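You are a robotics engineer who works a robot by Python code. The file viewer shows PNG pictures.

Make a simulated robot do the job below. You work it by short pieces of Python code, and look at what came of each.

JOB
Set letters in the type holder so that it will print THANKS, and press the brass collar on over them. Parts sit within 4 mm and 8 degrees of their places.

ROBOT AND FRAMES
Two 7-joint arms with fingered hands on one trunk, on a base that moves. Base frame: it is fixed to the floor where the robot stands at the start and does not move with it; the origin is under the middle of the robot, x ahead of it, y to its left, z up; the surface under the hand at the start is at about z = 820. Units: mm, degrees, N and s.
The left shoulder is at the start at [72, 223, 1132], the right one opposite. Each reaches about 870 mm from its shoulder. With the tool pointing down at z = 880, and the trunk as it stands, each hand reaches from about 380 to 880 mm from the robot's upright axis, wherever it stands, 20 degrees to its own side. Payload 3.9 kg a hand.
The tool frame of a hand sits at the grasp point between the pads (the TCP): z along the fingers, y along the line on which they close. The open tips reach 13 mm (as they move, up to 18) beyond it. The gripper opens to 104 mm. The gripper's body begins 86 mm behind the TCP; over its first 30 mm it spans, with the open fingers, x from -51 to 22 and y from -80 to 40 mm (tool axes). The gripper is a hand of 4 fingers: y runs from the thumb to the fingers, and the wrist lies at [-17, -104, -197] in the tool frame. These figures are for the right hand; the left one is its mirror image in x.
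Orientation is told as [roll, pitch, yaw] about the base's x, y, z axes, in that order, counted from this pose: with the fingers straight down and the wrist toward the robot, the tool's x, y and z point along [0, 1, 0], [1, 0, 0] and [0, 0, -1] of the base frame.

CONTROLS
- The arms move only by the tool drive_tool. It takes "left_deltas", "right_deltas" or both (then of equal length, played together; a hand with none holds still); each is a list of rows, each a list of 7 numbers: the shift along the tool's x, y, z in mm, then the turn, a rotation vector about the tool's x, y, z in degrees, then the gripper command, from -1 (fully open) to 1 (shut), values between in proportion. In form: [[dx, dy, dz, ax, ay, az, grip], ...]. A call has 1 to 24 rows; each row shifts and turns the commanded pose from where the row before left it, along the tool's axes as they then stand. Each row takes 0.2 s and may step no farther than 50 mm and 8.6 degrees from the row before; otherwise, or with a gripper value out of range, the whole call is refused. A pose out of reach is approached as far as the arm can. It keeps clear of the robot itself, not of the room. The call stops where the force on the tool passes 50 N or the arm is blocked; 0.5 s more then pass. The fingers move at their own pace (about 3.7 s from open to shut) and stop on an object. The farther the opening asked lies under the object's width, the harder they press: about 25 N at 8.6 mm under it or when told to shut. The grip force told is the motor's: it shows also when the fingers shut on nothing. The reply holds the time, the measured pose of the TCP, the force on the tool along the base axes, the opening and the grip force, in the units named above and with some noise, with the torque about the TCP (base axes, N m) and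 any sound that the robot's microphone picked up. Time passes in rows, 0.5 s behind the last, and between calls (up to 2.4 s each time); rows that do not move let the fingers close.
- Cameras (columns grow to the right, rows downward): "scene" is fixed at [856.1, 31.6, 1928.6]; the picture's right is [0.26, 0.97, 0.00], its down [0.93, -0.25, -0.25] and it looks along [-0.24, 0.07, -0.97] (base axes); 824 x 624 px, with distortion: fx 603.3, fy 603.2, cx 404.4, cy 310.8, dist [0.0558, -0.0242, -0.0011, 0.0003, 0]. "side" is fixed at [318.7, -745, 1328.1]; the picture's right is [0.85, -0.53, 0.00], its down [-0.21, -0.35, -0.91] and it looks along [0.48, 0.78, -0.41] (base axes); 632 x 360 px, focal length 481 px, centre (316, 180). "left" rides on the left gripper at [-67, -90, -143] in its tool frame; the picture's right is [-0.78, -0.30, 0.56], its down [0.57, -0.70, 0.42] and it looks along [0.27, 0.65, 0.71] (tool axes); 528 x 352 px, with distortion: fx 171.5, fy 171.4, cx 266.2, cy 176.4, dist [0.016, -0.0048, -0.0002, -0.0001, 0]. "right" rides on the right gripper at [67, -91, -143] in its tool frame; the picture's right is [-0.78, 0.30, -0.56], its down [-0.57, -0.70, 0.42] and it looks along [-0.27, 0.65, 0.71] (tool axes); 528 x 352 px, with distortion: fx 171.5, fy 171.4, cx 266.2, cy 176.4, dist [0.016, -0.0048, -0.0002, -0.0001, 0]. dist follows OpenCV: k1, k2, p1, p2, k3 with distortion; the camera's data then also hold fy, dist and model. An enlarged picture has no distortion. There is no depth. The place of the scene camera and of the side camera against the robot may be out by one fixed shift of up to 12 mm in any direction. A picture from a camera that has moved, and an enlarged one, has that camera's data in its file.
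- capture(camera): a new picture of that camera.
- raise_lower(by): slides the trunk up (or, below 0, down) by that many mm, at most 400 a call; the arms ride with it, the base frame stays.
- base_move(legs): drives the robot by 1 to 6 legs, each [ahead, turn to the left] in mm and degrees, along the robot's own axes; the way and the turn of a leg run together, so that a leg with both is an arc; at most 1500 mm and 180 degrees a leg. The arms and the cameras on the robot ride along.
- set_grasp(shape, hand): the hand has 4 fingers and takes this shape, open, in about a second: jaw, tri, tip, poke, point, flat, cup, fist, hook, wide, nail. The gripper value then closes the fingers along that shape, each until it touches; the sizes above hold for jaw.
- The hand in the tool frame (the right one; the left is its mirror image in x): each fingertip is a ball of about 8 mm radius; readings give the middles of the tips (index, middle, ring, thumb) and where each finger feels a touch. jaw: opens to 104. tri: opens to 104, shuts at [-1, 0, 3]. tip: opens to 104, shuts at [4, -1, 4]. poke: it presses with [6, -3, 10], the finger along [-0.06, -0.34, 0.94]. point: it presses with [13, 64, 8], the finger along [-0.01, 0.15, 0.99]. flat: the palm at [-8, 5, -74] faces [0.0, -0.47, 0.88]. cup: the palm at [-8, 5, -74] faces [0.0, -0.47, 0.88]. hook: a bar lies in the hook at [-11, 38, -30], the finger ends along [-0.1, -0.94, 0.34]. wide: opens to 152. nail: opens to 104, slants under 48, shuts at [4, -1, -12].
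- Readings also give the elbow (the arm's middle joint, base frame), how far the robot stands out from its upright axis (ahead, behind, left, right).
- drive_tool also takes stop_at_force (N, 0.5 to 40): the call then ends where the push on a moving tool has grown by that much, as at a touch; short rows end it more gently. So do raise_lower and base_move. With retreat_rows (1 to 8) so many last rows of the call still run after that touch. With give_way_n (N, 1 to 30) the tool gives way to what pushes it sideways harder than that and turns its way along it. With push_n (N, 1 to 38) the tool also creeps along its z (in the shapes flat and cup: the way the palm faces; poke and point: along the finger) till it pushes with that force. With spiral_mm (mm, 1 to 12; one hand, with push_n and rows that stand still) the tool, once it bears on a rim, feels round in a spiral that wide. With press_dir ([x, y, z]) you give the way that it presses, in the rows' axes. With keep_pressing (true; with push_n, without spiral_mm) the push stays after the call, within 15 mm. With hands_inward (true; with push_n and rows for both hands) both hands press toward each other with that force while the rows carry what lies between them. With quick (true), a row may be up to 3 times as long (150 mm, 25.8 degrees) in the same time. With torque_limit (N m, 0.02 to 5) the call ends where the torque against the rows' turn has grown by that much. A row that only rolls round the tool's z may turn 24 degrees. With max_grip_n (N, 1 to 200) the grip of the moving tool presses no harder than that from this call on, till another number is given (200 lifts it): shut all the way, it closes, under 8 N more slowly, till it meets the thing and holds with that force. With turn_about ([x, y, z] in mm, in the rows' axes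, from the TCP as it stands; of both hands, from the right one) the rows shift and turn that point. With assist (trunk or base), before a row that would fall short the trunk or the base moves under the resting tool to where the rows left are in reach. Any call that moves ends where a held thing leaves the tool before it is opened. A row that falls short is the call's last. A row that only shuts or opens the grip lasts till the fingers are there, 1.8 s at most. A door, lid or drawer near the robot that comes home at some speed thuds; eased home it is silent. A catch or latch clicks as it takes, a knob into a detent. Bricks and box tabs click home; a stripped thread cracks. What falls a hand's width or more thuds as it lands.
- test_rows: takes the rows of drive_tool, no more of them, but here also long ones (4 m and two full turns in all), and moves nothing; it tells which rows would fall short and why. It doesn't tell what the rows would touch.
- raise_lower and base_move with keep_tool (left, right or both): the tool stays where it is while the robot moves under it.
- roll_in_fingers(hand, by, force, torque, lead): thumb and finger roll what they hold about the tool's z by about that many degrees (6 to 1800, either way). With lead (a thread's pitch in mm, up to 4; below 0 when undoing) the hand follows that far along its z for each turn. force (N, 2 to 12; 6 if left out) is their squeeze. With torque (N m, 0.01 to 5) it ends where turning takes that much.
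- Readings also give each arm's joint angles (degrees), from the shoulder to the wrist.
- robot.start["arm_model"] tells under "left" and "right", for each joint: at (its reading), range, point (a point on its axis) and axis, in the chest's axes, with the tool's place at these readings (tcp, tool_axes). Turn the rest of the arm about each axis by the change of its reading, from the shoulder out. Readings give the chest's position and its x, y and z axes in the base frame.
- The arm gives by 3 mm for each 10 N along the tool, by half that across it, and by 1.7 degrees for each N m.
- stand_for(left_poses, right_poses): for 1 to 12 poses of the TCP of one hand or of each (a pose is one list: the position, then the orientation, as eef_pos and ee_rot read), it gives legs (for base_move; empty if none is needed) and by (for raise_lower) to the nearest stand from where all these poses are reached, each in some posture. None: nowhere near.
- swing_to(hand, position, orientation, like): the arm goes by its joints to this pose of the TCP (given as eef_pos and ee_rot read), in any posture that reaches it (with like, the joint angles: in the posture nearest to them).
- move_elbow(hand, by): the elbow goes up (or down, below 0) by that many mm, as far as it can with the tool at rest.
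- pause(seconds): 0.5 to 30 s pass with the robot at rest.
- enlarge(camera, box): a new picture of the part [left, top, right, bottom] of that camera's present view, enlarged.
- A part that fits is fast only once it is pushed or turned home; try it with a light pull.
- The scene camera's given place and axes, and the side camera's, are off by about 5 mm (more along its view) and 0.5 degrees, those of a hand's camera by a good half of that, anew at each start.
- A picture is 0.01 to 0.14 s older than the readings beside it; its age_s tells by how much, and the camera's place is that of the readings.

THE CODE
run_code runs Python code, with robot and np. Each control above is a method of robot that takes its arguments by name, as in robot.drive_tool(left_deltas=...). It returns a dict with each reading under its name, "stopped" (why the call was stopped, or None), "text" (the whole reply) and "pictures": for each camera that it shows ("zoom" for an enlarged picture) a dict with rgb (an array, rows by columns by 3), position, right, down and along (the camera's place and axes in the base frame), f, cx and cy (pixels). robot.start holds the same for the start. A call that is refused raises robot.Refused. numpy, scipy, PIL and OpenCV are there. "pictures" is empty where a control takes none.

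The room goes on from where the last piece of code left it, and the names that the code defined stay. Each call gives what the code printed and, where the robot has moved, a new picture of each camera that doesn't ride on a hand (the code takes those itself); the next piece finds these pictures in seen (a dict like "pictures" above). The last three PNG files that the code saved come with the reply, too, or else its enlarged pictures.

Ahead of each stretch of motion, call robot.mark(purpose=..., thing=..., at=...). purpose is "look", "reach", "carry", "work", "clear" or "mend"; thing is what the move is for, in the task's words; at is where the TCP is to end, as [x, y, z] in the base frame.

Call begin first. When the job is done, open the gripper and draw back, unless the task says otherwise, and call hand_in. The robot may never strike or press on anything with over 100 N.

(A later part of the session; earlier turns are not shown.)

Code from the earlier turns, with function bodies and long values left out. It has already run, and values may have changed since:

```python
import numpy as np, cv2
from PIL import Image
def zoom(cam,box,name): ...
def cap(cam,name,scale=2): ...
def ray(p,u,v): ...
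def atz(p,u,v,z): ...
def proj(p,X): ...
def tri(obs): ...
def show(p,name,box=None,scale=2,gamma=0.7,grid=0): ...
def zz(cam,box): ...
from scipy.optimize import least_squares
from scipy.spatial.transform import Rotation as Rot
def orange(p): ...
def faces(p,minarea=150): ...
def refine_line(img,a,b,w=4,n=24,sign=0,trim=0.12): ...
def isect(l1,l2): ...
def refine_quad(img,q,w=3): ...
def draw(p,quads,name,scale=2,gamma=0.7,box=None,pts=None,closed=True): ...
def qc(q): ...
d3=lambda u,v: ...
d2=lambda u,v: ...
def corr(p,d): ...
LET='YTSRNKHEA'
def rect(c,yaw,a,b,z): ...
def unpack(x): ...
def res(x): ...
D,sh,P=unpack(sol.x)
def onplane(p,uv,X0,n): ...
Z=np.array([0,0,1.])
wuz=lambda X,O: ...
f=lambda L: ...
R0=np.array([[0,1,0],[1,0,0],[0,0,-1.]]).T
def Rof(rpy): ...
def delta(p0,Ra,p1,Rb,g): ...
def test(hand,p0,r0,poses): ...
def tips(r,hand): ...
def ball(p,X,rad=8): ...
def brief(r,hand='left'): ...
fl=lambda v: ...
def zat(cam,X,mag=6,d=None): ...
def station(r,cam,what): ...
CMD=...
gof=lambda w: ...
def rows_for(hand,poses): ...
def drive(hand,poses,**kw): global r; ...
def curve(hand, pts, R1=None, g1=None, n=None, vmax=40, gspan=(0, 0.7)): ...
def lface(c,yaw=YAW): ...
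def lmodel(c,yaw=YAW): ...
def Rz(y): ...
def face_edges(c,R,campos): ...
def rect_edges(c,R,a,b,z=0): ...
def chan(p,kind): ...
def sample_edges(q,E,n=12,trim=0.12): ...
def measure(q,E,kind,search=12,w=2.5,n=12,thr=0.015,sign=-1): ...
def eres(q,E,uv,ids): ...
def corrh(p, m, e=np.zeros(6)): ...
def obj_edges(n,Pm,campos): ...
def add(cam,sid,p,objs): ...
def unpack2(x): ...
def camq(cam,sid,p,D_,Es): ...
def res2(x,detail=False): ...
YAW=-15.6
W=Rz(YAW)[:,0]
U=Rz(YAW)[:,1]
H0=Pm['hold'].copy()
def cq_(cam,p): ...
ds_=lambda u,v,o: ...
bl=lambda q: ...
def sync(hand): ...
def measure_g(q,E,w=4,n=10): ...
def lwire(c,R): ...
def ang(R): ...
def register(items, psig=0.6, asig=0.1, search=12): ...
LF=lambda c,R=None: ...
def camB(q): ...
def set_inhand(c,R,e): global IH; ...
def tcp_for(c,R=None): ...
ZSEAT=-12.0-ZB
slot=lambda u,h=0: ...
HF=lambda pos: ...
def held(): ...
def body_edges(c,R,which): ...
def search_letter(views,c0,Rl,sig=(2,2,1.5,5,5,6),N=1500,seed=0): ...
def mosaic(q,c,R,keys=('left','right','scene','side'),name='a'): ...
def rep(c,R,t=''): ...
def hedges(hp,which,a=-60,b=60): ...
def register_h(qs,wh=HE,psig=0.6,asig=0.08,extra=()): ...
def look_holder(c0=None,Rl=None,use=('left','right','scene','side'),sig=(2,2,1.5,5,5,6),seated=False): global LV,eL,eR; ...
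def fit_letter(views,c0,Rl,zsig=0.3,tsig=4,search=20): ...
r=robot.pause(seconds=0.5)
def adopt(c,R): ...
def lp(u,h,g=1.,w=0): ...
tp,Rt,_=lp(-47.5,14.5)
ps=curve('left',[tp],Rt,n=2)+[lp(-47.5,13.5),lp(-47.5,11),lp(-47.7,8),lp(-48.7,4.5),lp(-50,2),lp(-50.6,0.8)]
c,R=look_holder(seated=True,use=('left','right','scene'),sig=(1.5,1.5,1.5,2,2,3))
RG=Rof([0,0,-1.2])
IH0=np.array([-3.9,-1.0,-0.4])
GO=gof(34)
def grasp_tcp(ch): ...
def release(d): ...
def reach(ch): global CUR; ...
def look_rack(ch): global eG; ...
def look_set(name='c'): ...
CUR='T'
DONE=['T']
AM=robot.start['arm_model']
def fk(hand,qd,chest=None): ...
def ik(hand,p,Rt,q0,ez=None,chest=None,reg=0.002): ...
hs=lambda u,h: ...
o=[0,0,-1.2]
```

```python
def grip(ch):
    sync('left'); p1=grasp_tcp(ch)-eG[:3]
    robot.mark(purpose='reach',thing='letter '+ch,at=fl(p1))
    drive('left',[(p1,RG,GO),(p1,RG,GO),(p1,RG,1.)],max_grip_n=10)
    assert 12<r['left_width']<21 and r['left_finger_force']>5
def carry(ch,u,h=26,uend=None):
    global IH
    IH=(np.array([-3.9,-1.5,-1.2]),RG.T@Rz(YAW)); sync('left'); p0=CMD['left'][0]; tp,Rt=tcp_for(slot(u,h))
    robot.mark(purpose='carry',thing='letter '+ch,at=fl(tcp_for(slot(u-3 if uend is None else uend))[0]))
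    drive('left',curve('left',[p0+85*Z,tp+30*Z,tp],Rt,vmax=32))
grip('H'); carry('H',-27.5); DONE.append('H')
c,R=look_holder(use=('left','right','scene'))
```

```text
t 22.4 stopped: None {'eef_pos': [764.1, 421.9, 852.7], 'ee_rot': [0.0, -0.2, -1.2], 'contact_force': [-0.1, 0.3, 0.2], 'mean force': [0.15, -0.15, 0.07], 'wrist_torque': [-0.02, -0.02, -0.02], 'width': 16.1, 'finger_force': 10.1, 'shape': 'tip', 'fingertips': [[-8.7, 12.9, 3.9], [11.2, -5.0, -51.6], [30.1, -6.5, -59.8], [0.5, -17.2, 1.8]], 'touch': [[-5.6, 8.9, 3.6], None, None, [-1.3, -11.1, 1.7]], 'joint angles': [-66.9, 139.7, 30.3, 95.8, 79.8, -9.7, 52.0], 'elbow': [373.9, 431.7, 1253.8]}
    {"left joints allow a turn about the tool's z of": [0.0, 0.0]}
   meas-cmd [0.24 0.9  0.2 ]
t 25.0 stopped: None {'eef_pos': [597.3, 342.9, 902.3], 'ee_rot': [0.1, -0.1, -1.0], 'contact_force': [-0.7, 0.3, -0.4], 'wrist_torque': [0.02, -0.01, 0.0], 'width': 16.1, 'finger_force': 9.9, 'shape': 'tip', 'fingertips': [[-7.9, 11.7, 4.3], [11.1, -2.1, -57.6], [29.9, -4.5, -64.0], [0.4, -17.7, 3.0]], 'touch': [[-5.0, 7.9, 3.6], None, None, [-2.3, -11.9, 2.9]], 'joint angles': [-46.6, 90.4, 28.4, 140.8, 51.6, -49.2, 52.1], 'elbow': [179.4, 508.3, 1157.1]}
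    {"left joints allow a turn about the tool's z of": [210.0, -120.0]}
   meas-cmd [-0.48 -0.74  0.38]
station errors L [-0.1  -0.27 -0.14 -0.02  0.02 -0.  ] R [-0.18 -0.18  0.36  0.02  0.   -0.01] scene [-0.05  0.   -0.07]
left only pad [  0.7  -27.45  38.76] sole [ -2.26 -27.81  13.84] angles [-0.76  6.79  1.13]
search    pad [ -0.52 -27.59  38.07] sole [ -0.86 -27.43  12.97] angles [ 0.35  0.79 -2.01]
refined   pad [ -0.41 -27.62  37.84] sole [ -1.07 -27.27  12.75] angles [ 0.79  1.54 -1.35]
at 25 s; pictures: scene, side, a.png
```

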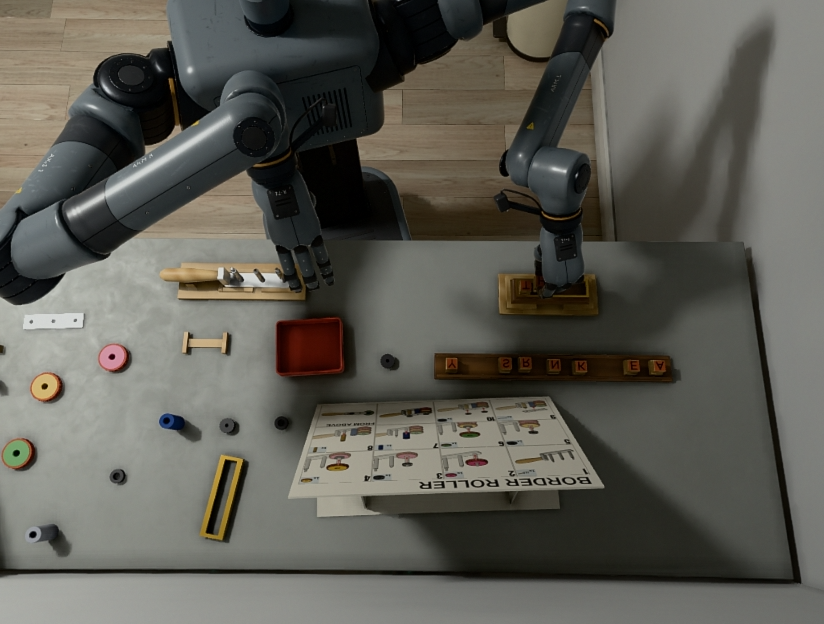

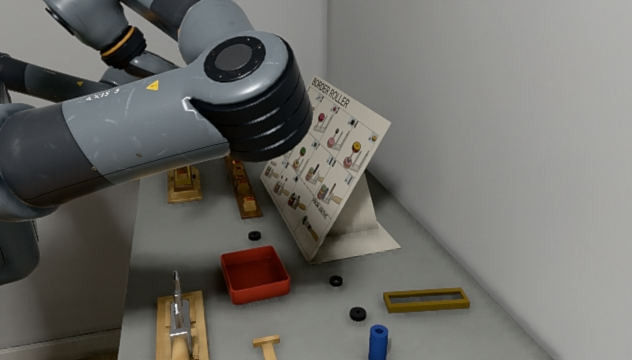

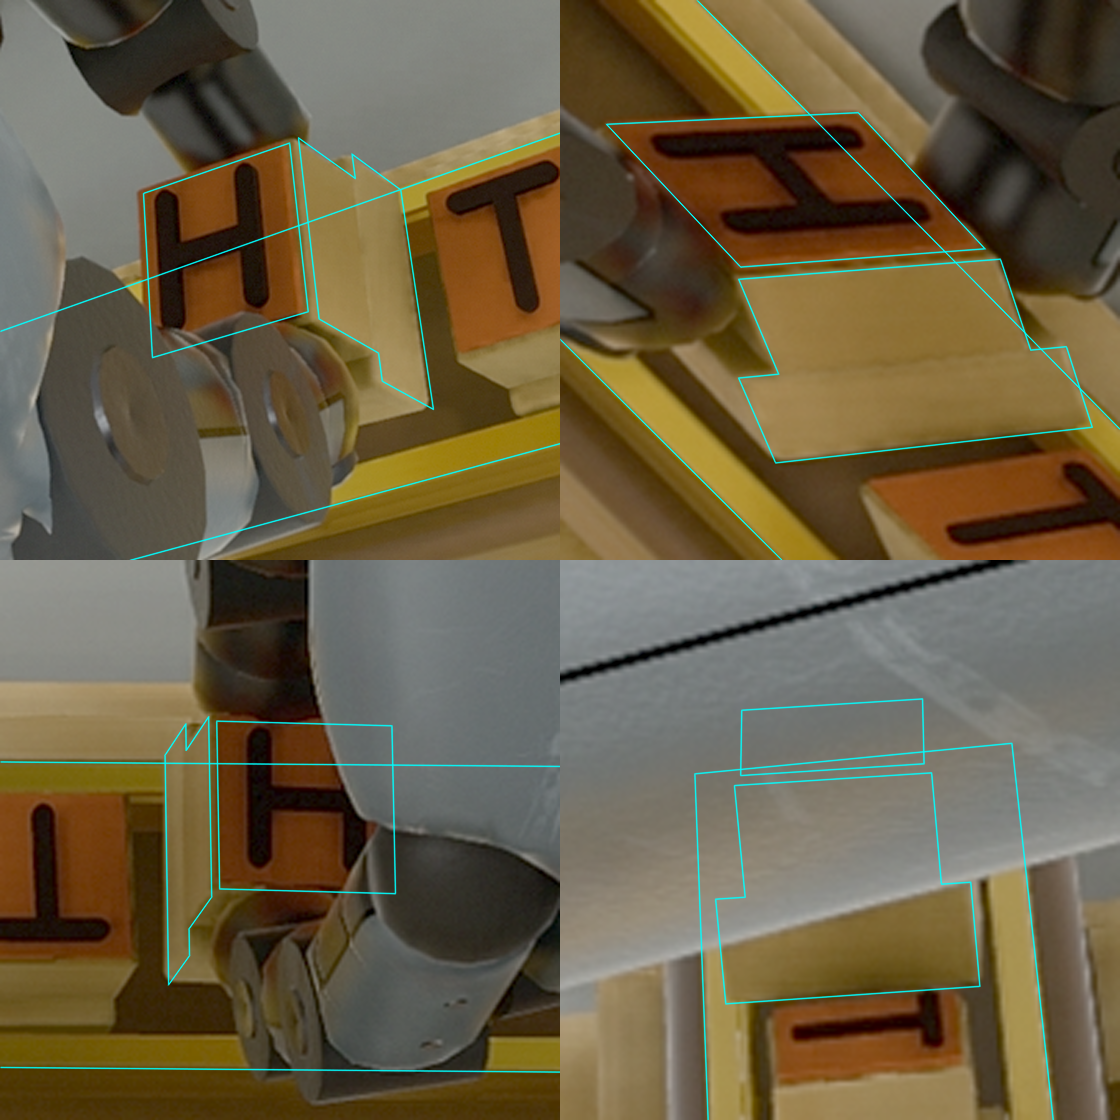

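```python
def insert(c,R,u0,u1):
    adopt(c,R); tp,Rt,_=lp(u0,17)
    ps=curve('left',[tp],Rt,n=2)+[lp(u0,13.5),lp(u0,10.5),lp(u0,7),lp(u0+(u1-u0)*.3,3.5),lp(u0+(u1-u0)*.7,1.2),lp(u1,0.2)]
    robot.mark(purpose='carry',thing='letter '+CUR,at=fl(ps[-1][0]))
    drive('left',ps,stop_at_force=5)
    return look_holder(seated=True,use=('left','right','scene'),sig=(1.5,1.5,1.5,1,1,3))
insert(c,R,-27.6,-30.7);
```

```text
in hand [-3.16 -1.48  0.43]
t 27.0 stopped: None {'eef_pos': [596.4, 339.3, 878.5], 'ee_rot': [-1.1, -1.1, -0.2], 'contact_force': [1.1, 0.1, 0.9], 'wrist_torque': [-0.01, 0.0, -0.01], 'width': 16.1, 'finger_force': 10.3, 'shape': 'tip', 'fingertips': [[-8.6, 13.1, 3.9], [11.1, -2.1, -57.6], [29.9, -4.5, -64.0], [0.4, -17.7, 3.0]], 'touch': [[-7.2, 8.7, 3.8], None, None, [-2.1, -12.0, 2.4]], 'joint angles': [-45.6, 90.9, 21.2, 139.9, 43.8, -44.8, 57.6], 'elbow': [181.3, 509.9, 1155.7]}
    {"left joints allow a turn about the tool's z of": [160.0, -120.0]}
   meas-cmd [-0.38 -0.57  0.77]
station errors L [-0.24  0.46 -0.73  0.02  0.02 -0.  ] R [-0.03  0.09  0.04  0.    0.    0.01] scene [-0.02 -0.   -0.1 ]
left only pad [  1.86 -29.92  11.96] sole [  1.06 -29.92 -13.13] angles [0.   1.81 0.58]
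search    pad [ -0.72 -30.67  13.77] sole [ -0.63 -30.17 -11.32] angles [ 1.15 -0.21 -0.09]
refined   pad [ -0.67 -30.7   13.76] sole [ -0.31 -30.09 -11.33] angles [ 1.39 -0.81 -0.59]
at 27 s; pictures: scene, side, a.png
```

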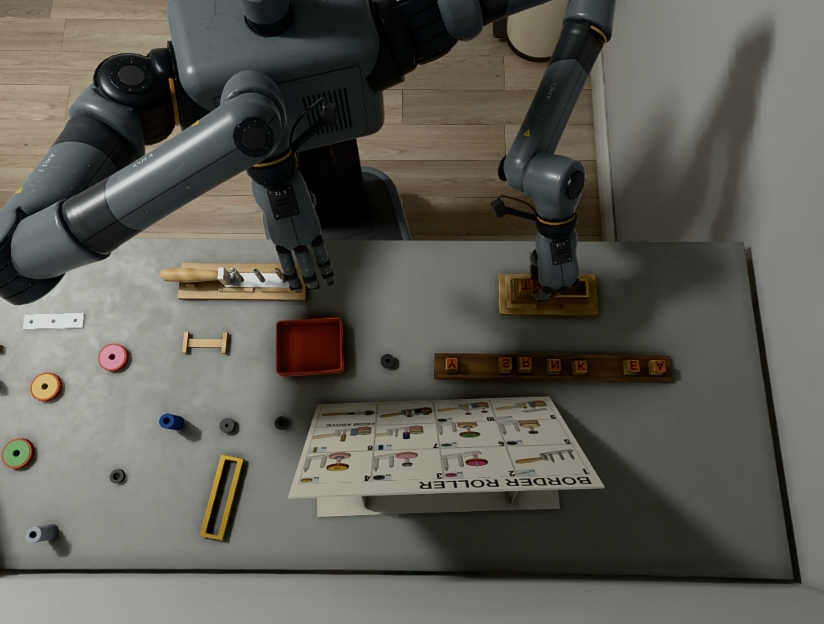

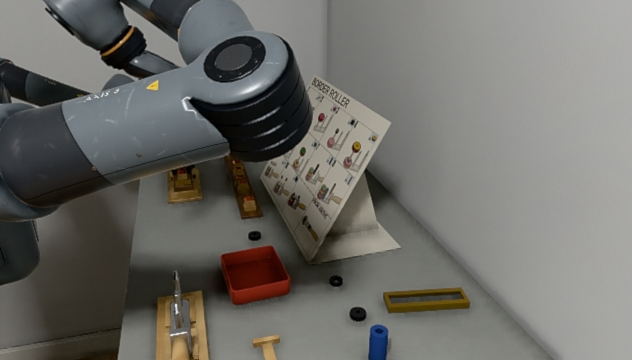

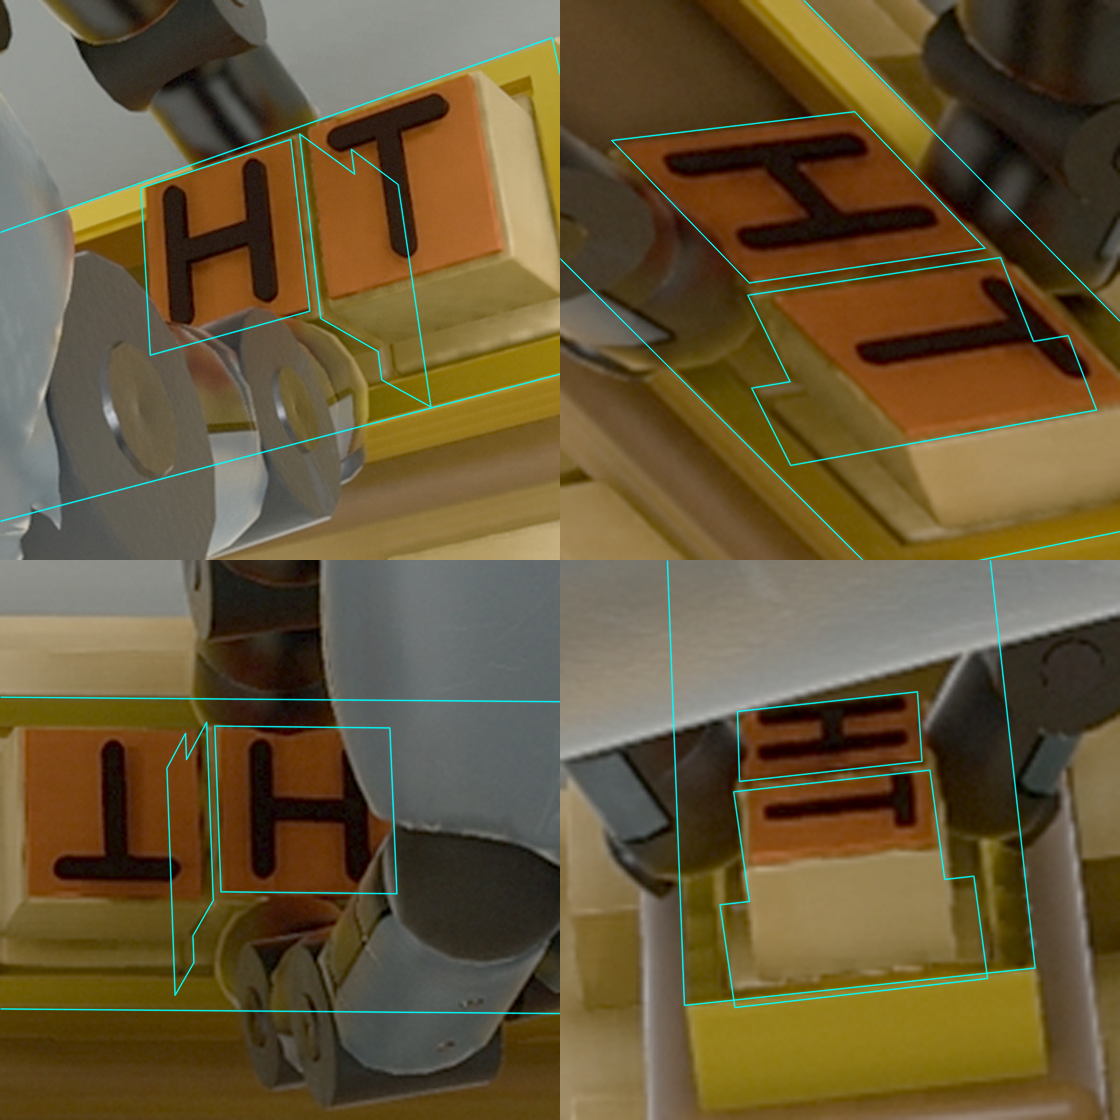

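```python
def release(d=None):
    sync('left'); p0,Rt,_=CMD['left']; p1=p0 if d is None else p0+d
    robot.mark(purpose='clear',thing='letter '+CUR,at=fl(p1))
    drive('left',([] if d is None else [(p1,Rt,1.)])+[(p1,Rt,GO)])
release()
sync('left'); p0=CMD['left'][0]; tg=grasp_tcp('A')
print(robot.test_rows(left_deltas=rows_for('left',curve('left',[p0+70*Z,tg+95*Z,tg],RG,vmax=34)))['text'])
qa,_,_=ik('left',p0+35*Z,RG,r['left_joint angles']); qb,_,_=ik('left',tg+45*Z,RG,[20,60,-8,81,60,-62,4],1010)
print(qa,qb)
for a in np.linspace(0,1,9): X,Rr,_=fk('left',qa+(qb-qa)*a); print(wuz(X,H0),Rot.from_matrix(Rr@R0.T).as_euler('xyz',degrees=True))
```

```text
t 28.5 stopped: None {'eef_pos': [595.9, 339.5, 878.1], 'ee_rot': [-1.2, -1.0, -0.1], 'contact_force': [-0.6, -0.8, 1.3], 'mean force': [0.26, -0.07, 0.58], 'wrist_torque': [0.03, 0.01, 0.01], 'width': 35.1, 'finger_force': 0.0, 'shape': 'tip', 'fingertips': [[-9.4, 23.9, 4.5], [10.8, -3.1, -46.7], [30.0, -6.8, -55.6], [0.0, -26.0, 2.8]], 'joint angles': [-45.6, 90.8, 21.2, 139.9, 43.8, -44.8, 57.6], 'elbow': [181.3, 509.9, 1155.7]}
    {"left joints allow a turn about the tool's z of": [160.0, -120.0]}
   meas-cmd [-0.5  0.2 -0.4]
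every row is in reach
left fingertips at the last pose, as now bent (base frame): [[813.0, 502.0, 848.0], [786.0, 522.0, 899.0], [783.0, 541.0, 907.0], [763.0, 512.0, 849.0]]
[-45.5   89.15  29.73 141.81  53.61 -51.44  50.81] [ 23.69  58.18  -2.9   82.95  57.29 -69.47   1.49]
[ -0.21 -27.84  49.08] [ 0.  -0.  -1.2]
[15.47 34.44 62.91] [ 2.36 -3.04  2.28]
[25.86 88.1  71.68] [ 3.56 -4.96  5.15]
[ 34.7  131.88  73.91] [ 3.83 -5.8   7.18]
[ 45.42 164.98  69.82] [ 3.45 -5.68  8.16]
[ 60.61 186.98  60.99] [ 2.66 -4.79  7.88]
[ 81.63 197.9   49.9 ] [ 1.69 -3.4   6.22]
[108.56 198.2   39.32] [ 0.74 -1.74  3.16]
[140.35 188.82  31.91] [ 0.  -0.  -1.2]
at 28 s; pictures: scene, side
```

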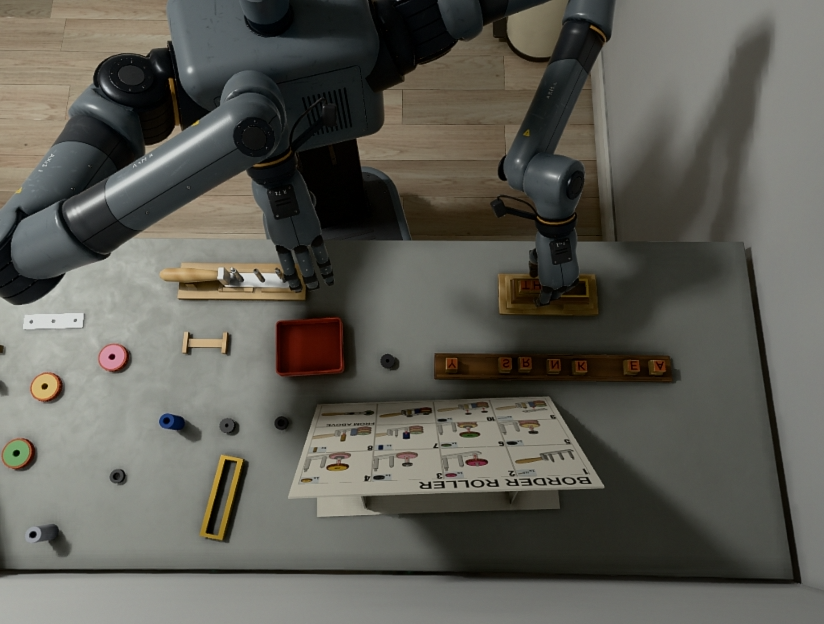

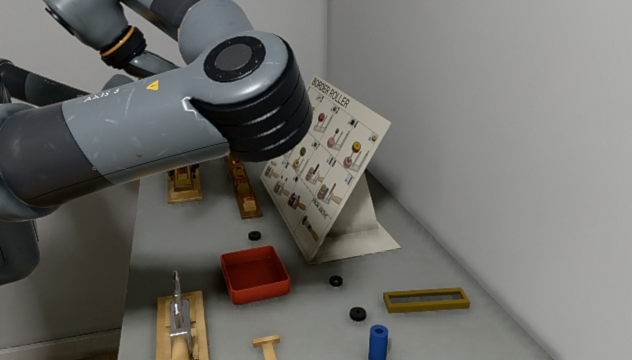

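```python
reach('A'); look_rack('A'); look_set()
```

```text
t 32.4 stopped: None {'eef_pos': [789.5, 511.3, 855.5], 'ee_rot': [0.0, -0.4, -0.9], 'contact_force': [0.0, -0.3, 0.2], 'wrist_torque': [0.03, 0.0, -0.01], 'width': 35.1, 'finger_force': 0.0, 'shape': 'tip', 'fingertips': [[-9.4, 23.9, 4.5], [11.0, -3.7, -46.5], [30.3, -6.8, -54.1], [0.0, -26.0, 2.8]], 'joint angles': [24.4, 71.1, -22.3, 82.9, 69.1, -52.7, 8.1], 'elbow': [333.1, 485.6, 1056.6]}
    {"left joints allow a turn about the tool's z of": [50.0, -130.0]}
   meas-cmd [-0.05  0.92  0.56]
station [ 0.86  1.22 -1.86 -0.01  0.06  0.08] true tcp - grasp [0.2  2.28 2.7 ]
set letters (w,u): [[-0.59, -50.96], [-0.47, -30.86]]
at 32 s; pictures: scene, side, b.png, c.png
```

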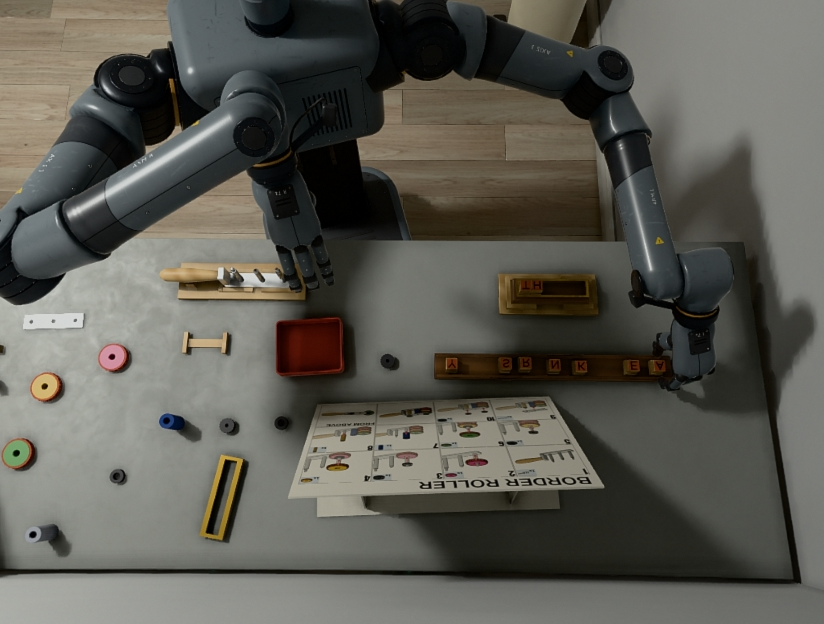

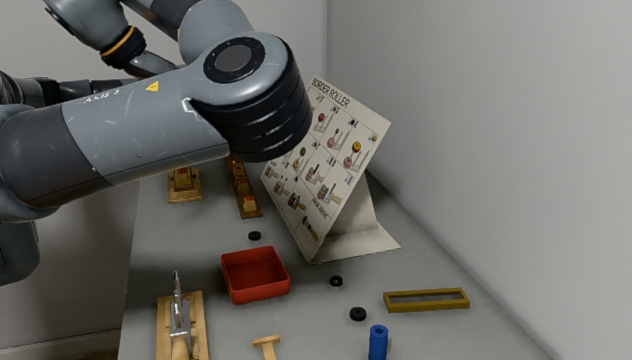

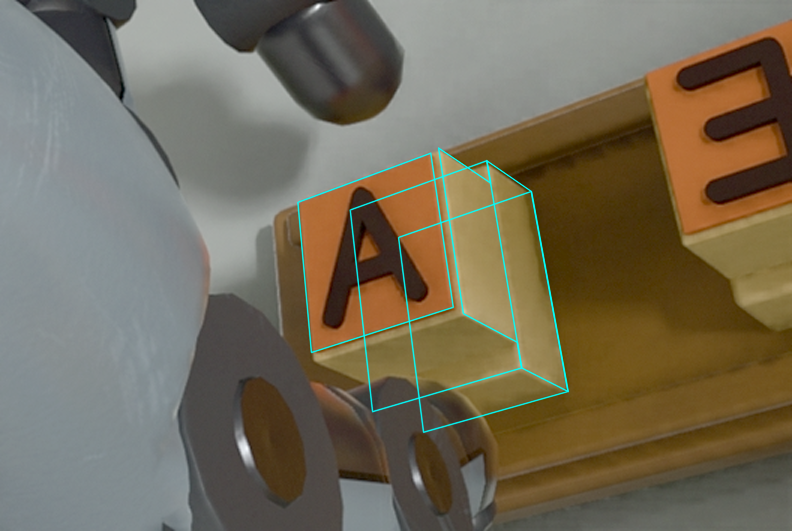

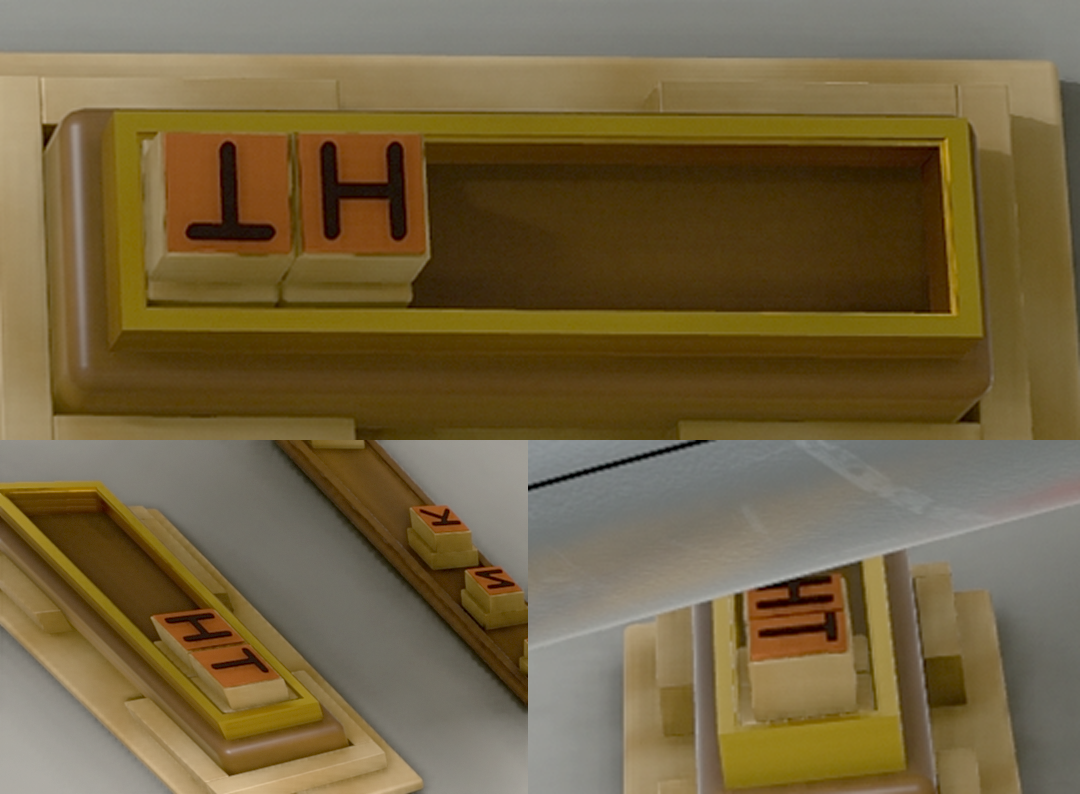

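```python
eG[:3]*=0.6
grip('A'); carry('A',-7.5); DONE.append('A')
c,R=look_holder(use=('left','right','scene'))
```

```text
t 34.6 stopped: None {'eef_pos': [788.4, 510.0, 851.6], 'ee_rot': [0.1, -0.1, -1.4], 'contact_force': [0.3, 0.1, -0.8], 'mean force': [0.14, -0.02, 0.01], 'wrist_torque': [0.0, 0.02, 0.0], 'width': 14.9, 'finger_force': 10.1, 'shape': 'tip', 'fingertips': [[-7.3, 13.6, 3.6], [10.8, -3.1, -50.8], [29.7, -7.1, -60.6], [1.5, -16.8, 2.0]], 'touch': [[-5.6, 8.3, 3.9], None, None, [-0.1, -11.3, 1.5]], 'joint angles': [24.6, 70.8, -22.7, 82.7, 69.1, -52.9, 7.6], 'elbow': [337.3, 483.7, 1056.8]}
    {"left joints allow a turn about the tool's z of": [50.0, -130.0]}
   meas-cmd [-0.63  0.35 -0.45]
t 37.7 stopped: None {'eef_pos': [604.5, 362.8, 903.2], 'ee_rot': [0.1, 0.4, -1.3], 'contact_force': [-0.4, 0.0, -0.6], 'wrist_torque': [-0.04, 0.01, 0.0], 'width': 15.5, 'finger_force': 10.1, 'shape': 'tip', 'fingertips': [[-8.3, 12.1, 4.8], [10.9, -2.5, -57.6], [30.4, -5.3, -62.7], [1.7, -17.3, 2.9]], 'touch': [[-6.3, 8.3, 4.3], None, None, [-0.4, -11.9, 3.3]], 'joint angles': [-32.2, 79.4, 20.1, 138.5, 54.7, -58.4, 40.5], 'elbow': [174.0, 507.9, 1095.1]}
    {"left joints allow a turn about the tool's z of": [220.0, -120.0]}
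   meas-cmd [ 1.35 -0.1   1.28]
station errors L [ 0.33  0.51  0.7   0.04 -0.03  0.  ] R [-0.23 -0.32  0.25  0.03 -0.01  0.  ] scene [ 0.11  0.02 -0.23]
left only pad [ 2.12 -5.73 39.74] sole [-0.47 -6.16 14.78] angles [-1.04  5.91 -1.43]
search    pad [ 1.15 -5.76 39.17] sole [ 0.64 -5.91 14.07] angles [-0.38  1.16 -3.49]
refined   pad [ 1.21 -5.92 38.97] sole [ 0.43 -5.67 13.89] angles [ 0.5   1.8  -3.09]
at 38 s; pictures: scene, side, a.png
```

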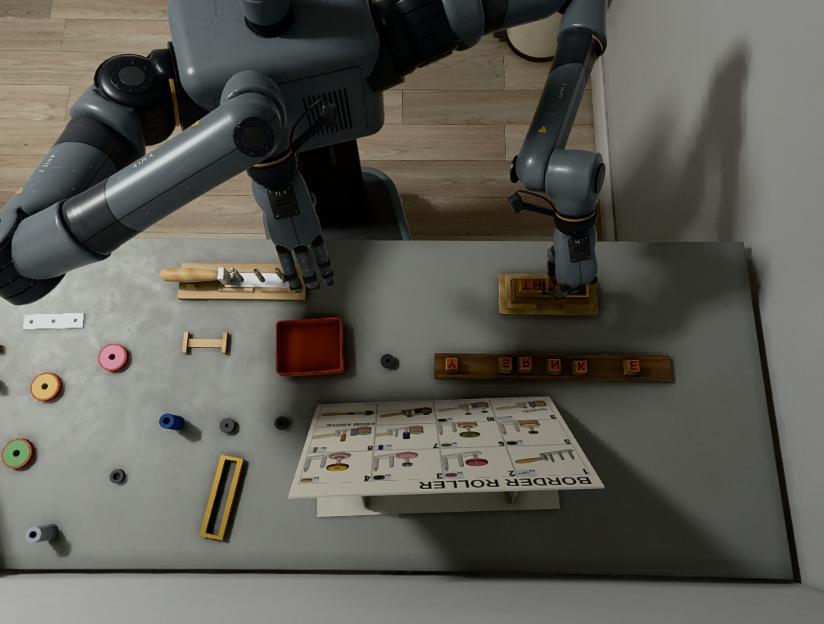

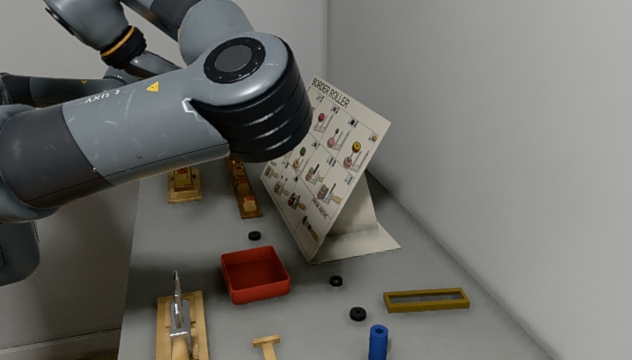

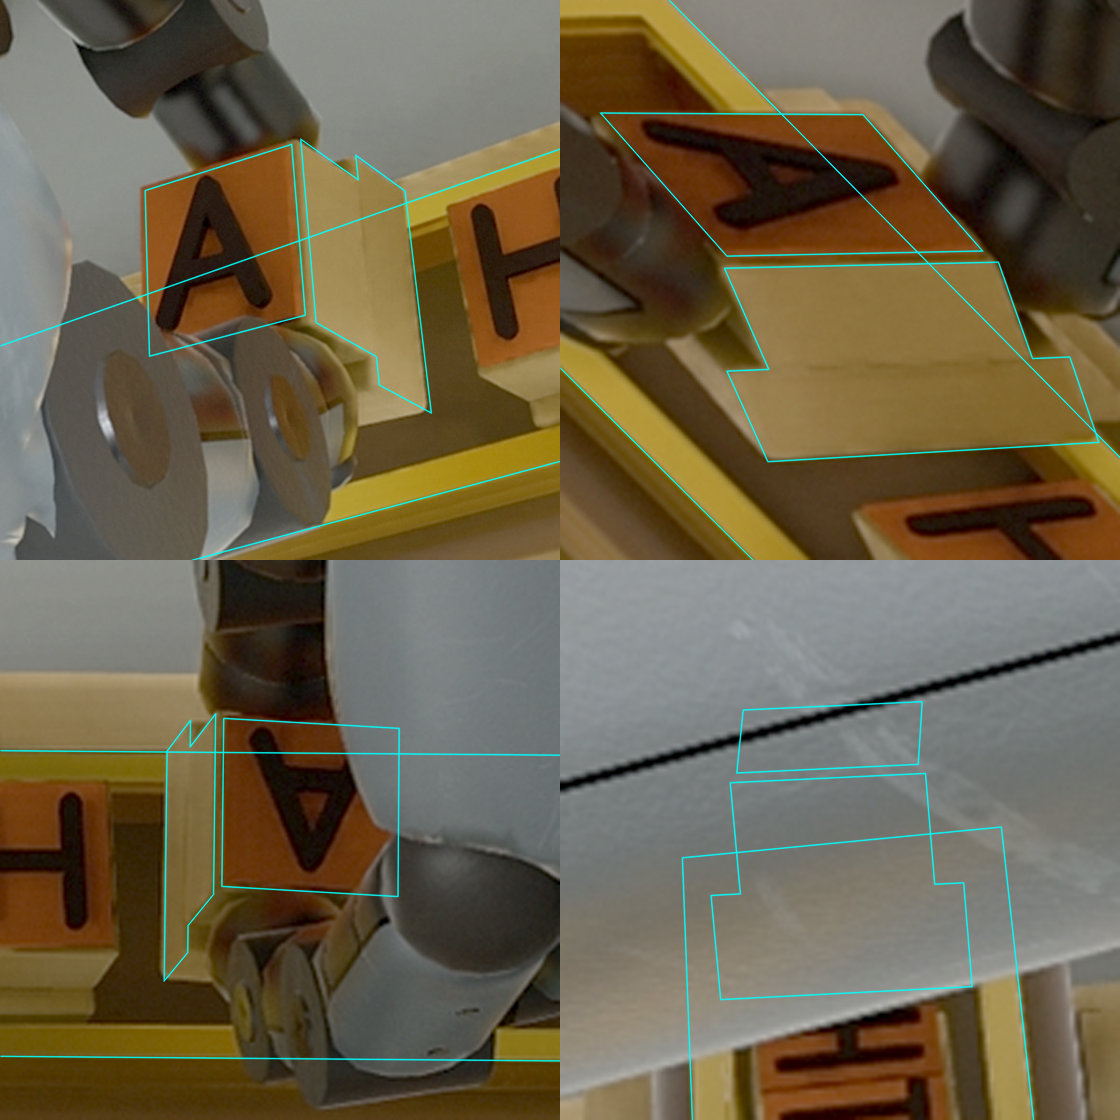

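```python
insert(c,R,-7.5,-10.8);
```

```text
in hand [-2.59 -1.28  0.21]
t 39.5 stopped: None {'eef_pos': [602.3, 358.6, 878.3], 'ee_rot': [-0.8, -1.2, 2.0], 'contact_force': [0.5, 0.9, 0.3], 'wrist_torque': [-0.02, -0.08, -0.01], 'width': 15.8, 'finger_force': 9.9, 'shape': 'tip', 'fingertips': [[-7.6, 12.8, 4.5], [10.9, -2.5, -57.6], [30.5, -3.4, -64.6], [0.2, -17.9, 2.5]], 'touch': [[-6.4, 7.7, 4.3], None, None, [-2.0, -12.1, 1.7]], 'joint angles': [-32.2, 76.9, 13.9, 138.9, 45.2, -56.0, 46.6], 'elbow': [163.4, 503.3, 1083.3]}
    {"left joints allow a turn about the tool's z of": [220.0, -110.0]}
   meas-cmd [0.42 0.11 0.78]
station errors L [-0.14 -0.65 -0.48 -0.04  0.01 -0.01] R [-0.12  0.04  0.02  0.01  0.01 -0.01] scene [ 0.13 -0.14  0.08]
left only pad [  1.99 -11.79  13.06] sole [  1.61 -11.68 -12.03] angles [0.27 0.87 2.46]
search    pad [  0.2  -13.98  17.23] sole [ -0.63 -14.69  -7.84] angles [-1.54  1.97  4.43]
refined   pad [  0.09 -14.25  17.8 ] sole [  0.08 -14.91  -7.29] angles [-1.51  0.06  4.26]
at 40 s; pictures: scene, side, a.png
```

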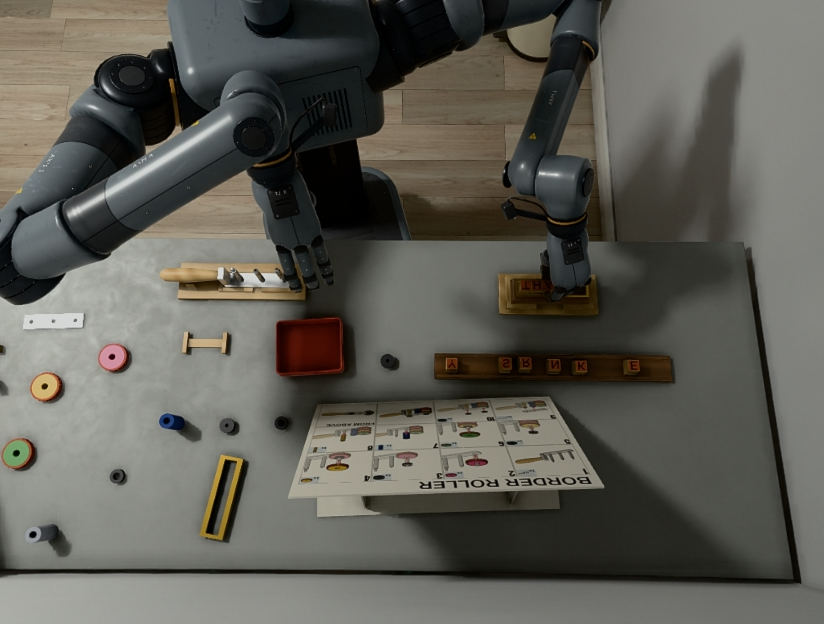

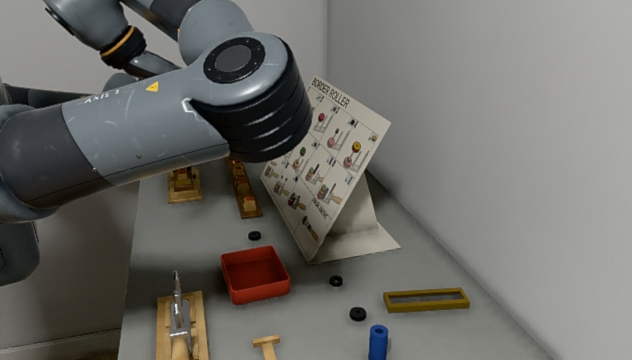

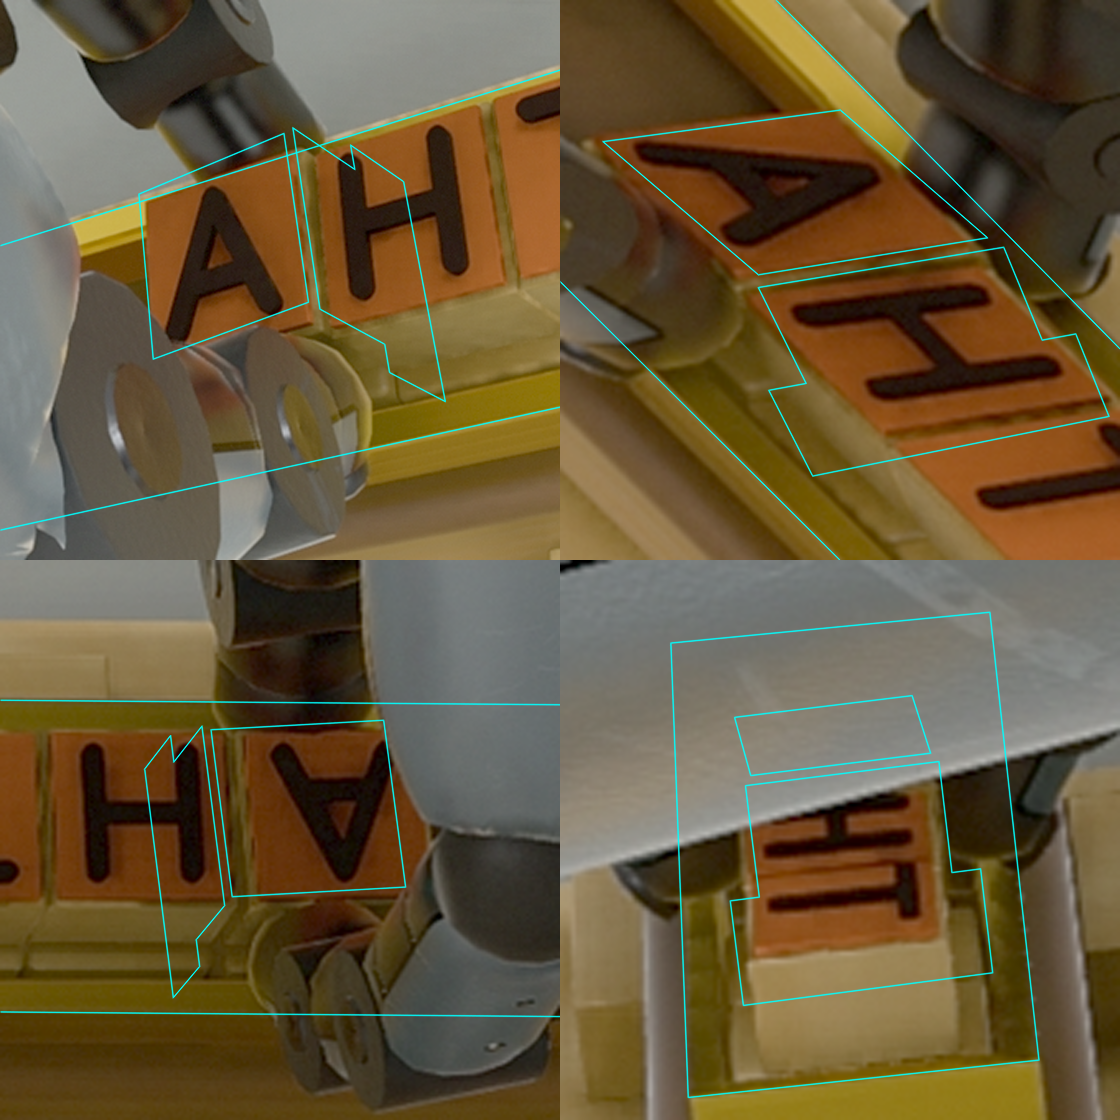

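```python
def reach(ch):
    global CUR
    sync('left'); p0=CMD['left'][0]; tg=grasp_tcp(ch)
    t=robot.test_rows(left_deltas=rows_for('left',curve('left',[p0+70*Z,tg+95*Z,tg],RG,vmax=34)))['text']; assert t.startswith('every row'),t
    CUR=ch; robot.mark(purpose='reach',thing='letter '+ch,at=fl(tg))
    drive('left',curve('left',[p0+70*Z,tg+95*Z,tg+4*Z],RG,vmax=34))
release(); reach('N'); look_rack('N'); look_set()
```

```text
t 41.2 stopped: None {'eef_pos': [602.2, 358.3, 878.4], 'ee_rot': [-0.8, -1.2, 2.0], 'contact_force': [0.1, 0.4, -0.2], 'mean force': [-0.02, 0.23, 0.22], 'wrist_torque': [0.0, 0.0, -0.01], 'width': 33.7, 'finger_force': 0.1, 'shape': 'tip', 'fingertips': [[-9.9, 24.1, 4.2], [10.5, -4.1, -46.7], [29.8, -6.9, -54.3], [0.3, -26.2, 2.8]], 'joint angles': [-32.3, 76.9, 13.9, 138.9, 45.2, -56.0, 46.6], 'elbow': [163.4, 503.3, 1083.3]}
    {"left joints allow a turn about the tool's z of": [220.0, -110.0]}
   meas-cmd [-0.1 -0.3  0.1]
t 43.6 stopped: None {'eef_pos': [738.9, 332.1, 855.6], 'ee_rot': [0.0, -0.2, -1.0], 'contact_force': [0.4, -0.8, -0.4], 'wrist_torque': [0.01, 0.02, -0.01], 'width': 33.7, 'finger_force': 0.0, 'shape': 'tip', 'fingertips': [[-9.9, 24.1, 4.2], [10.5, -4.1, -46.7], [29.8, -6.9, -54.3], [0.3, -26.2, 2.8]], 'joint angles': [19.2, 75.1, -30.7, 115.1, 47.4, -56.6, 45.4], 'elbow': [314.5, 493.0, 1064.0]}
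    {"left joints allow a turn about the tool's z of": [200.0, -130.0]}
   meas-cmd [-0.92 -0.33  0.66]
station [-0.04  0.43 -0.56  0.02  0.05 -0.03] true tcp - grasp [-0.95 -0.16  4.1 ]
set letters (w,u): []
at 44 s; pictures: scene, side, b.png, c.png
```

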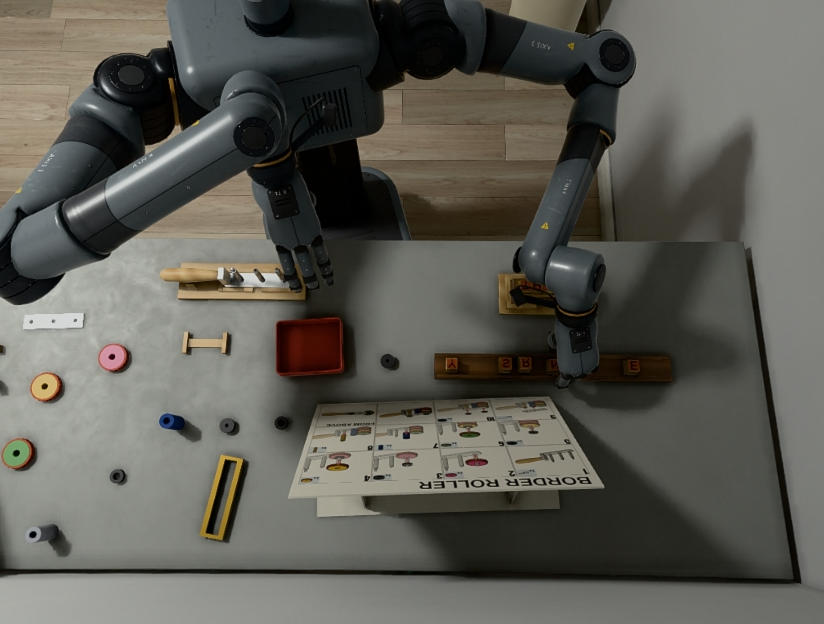

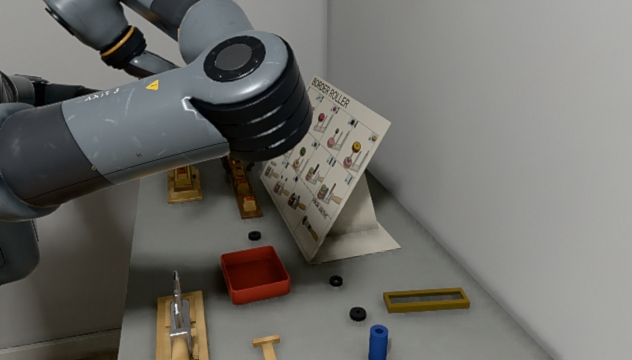

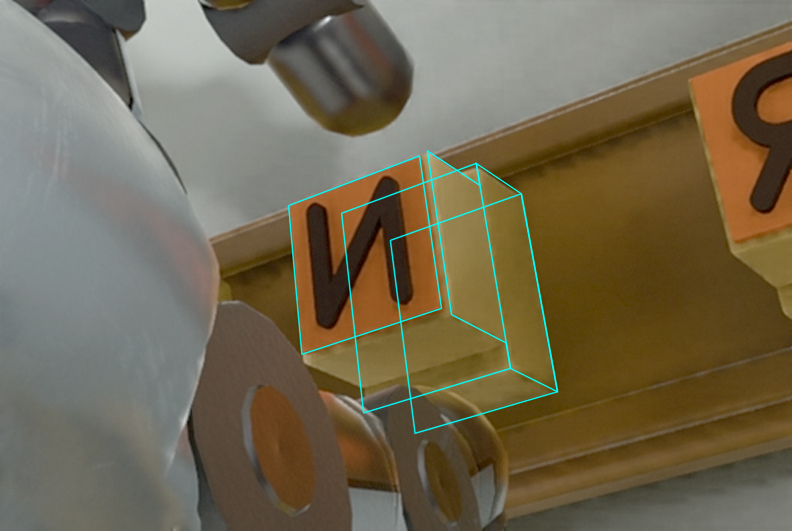

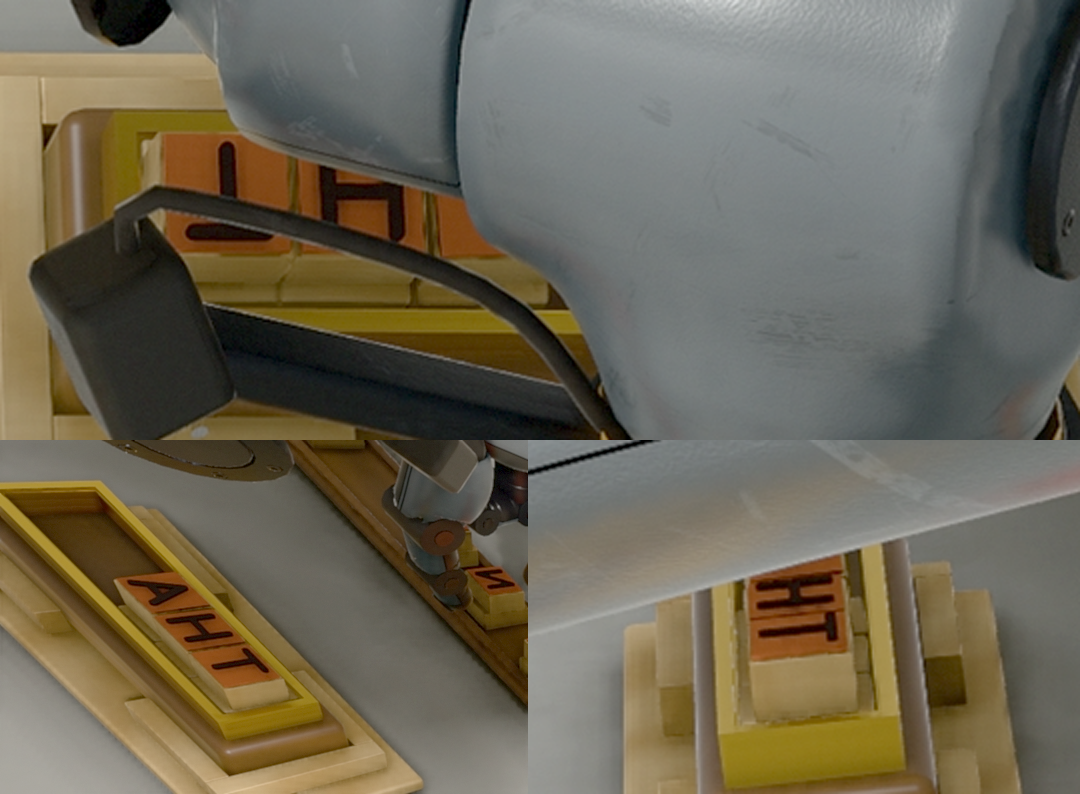

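```python
RP=Rof([-0.5,-0.9,-0.3])
def carry(ch,u,h=26,uend=None):
    global IH
    IH=(np.array([-3.0,-1.4,0.2]),RP.T@Rz(YAW)); sync('left'); p0=CMD['left'][0]; tp,Rt=tcp_for(slot(u,h))
    robot.mark(purpose='carry',thing='letter '+ch,at=fl(tcp_for(slot(u-3 if uend is None else uend))[0]))
    drive('left',curve('left',[p0+85*Z,tp+30*Z,tp],Rt,vmax=32))
eG[:3]*=0.6
grip('N'); carry('N',12.5); DONE.append('N')
c,R=look_holder(use=('left','right','scene'))
```

```text
t 45.6 stopped: None {'eef_pos': [741.0, 334.1, 850.7], 'ee_rot': [-0.1, -0.2, -1.6], 'contact_force': [-0.1, -0.5, 1.1], 'mean force': [0.25, 0.13, 0.21], 'wrist_torque': [-0.02, -0.03, -0.03], 'width': 14.3, 'finger_force': 9.8, 'shape': 'tip', 'fingertips': [[-7.9, 12.3, 3.7], [10.1, -4.1, -51.0], [30.4, -7.3, -59.5], [1.3, -18.0, 2.3]], 'touch': [[-5.7, 6.7, 5.6], None, None, [-1.3, -12.3, 3.0]], 'joint angles': [19.3, 74.7, -31.1, 114.4, 47.3, -55.9, 44.6], 'elbow': [314.5, 491.4, 1059.3]}
    {"left joints allow a turn about the tool's z of": [200.0, -130.0]}
   meas-cmd [ 1.16  1.93 -0.57]
t 47.9 stopped: None {'eef_pos': [607.2, 379.6, 904.2], 'ee_rot': [-0.6, -0.8, 0.0], 'contact_force': [0.1, 0.3, -0.5], 'wrist_torque': [-0.02, -0.03, -0.01], 'width': 14.4, 'finger_force': 10.3, 'shape': 'tip', 'fingertips': [[-7.9, 12.3, 3.7], [11.0, -3.0, -56.7], [29.8, -4.7, -64.0], [1.1, -17.5, 2.9]], 'touch': [[-5.9, 6.5, 4.5], None, None, [-0.7, -12.0, 3.8]], 'joint angles': [-35.2, 79.2, 22.5, 136.8, 55.1, -55.6, 39.9], 'elbow': [166.6, 506.4, 1099.2]}
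    {"left joints allow a turn about the tool's z of": [210.0, -120.0]}
   meas-cmd [-1.16 -1.69  0.88]
station errors L [-0.65  0.17  0.61  0.01  0.04 -0.02] R [-0.04 -0.02  0.05  0.01 -0.    0.02] scene [ 0.36 -0.13 -0.06]
left only pad [-0.42 10.11 40.98] sole [-1.89  9.55 15.93] angles [-1.3   3.36 -0.05]
search    pad [-1.2  10.28 40.05] sole [-1.2   9.96 14.96] angles [-0.73 -0.   -1.02]
refined   pad [-1.18  9.89 40.23] sole [-1.31  9.96 15.13] angles [ 0.17  0.29 -1.14]
at 48 s; pictures: scene, side, a.png
```

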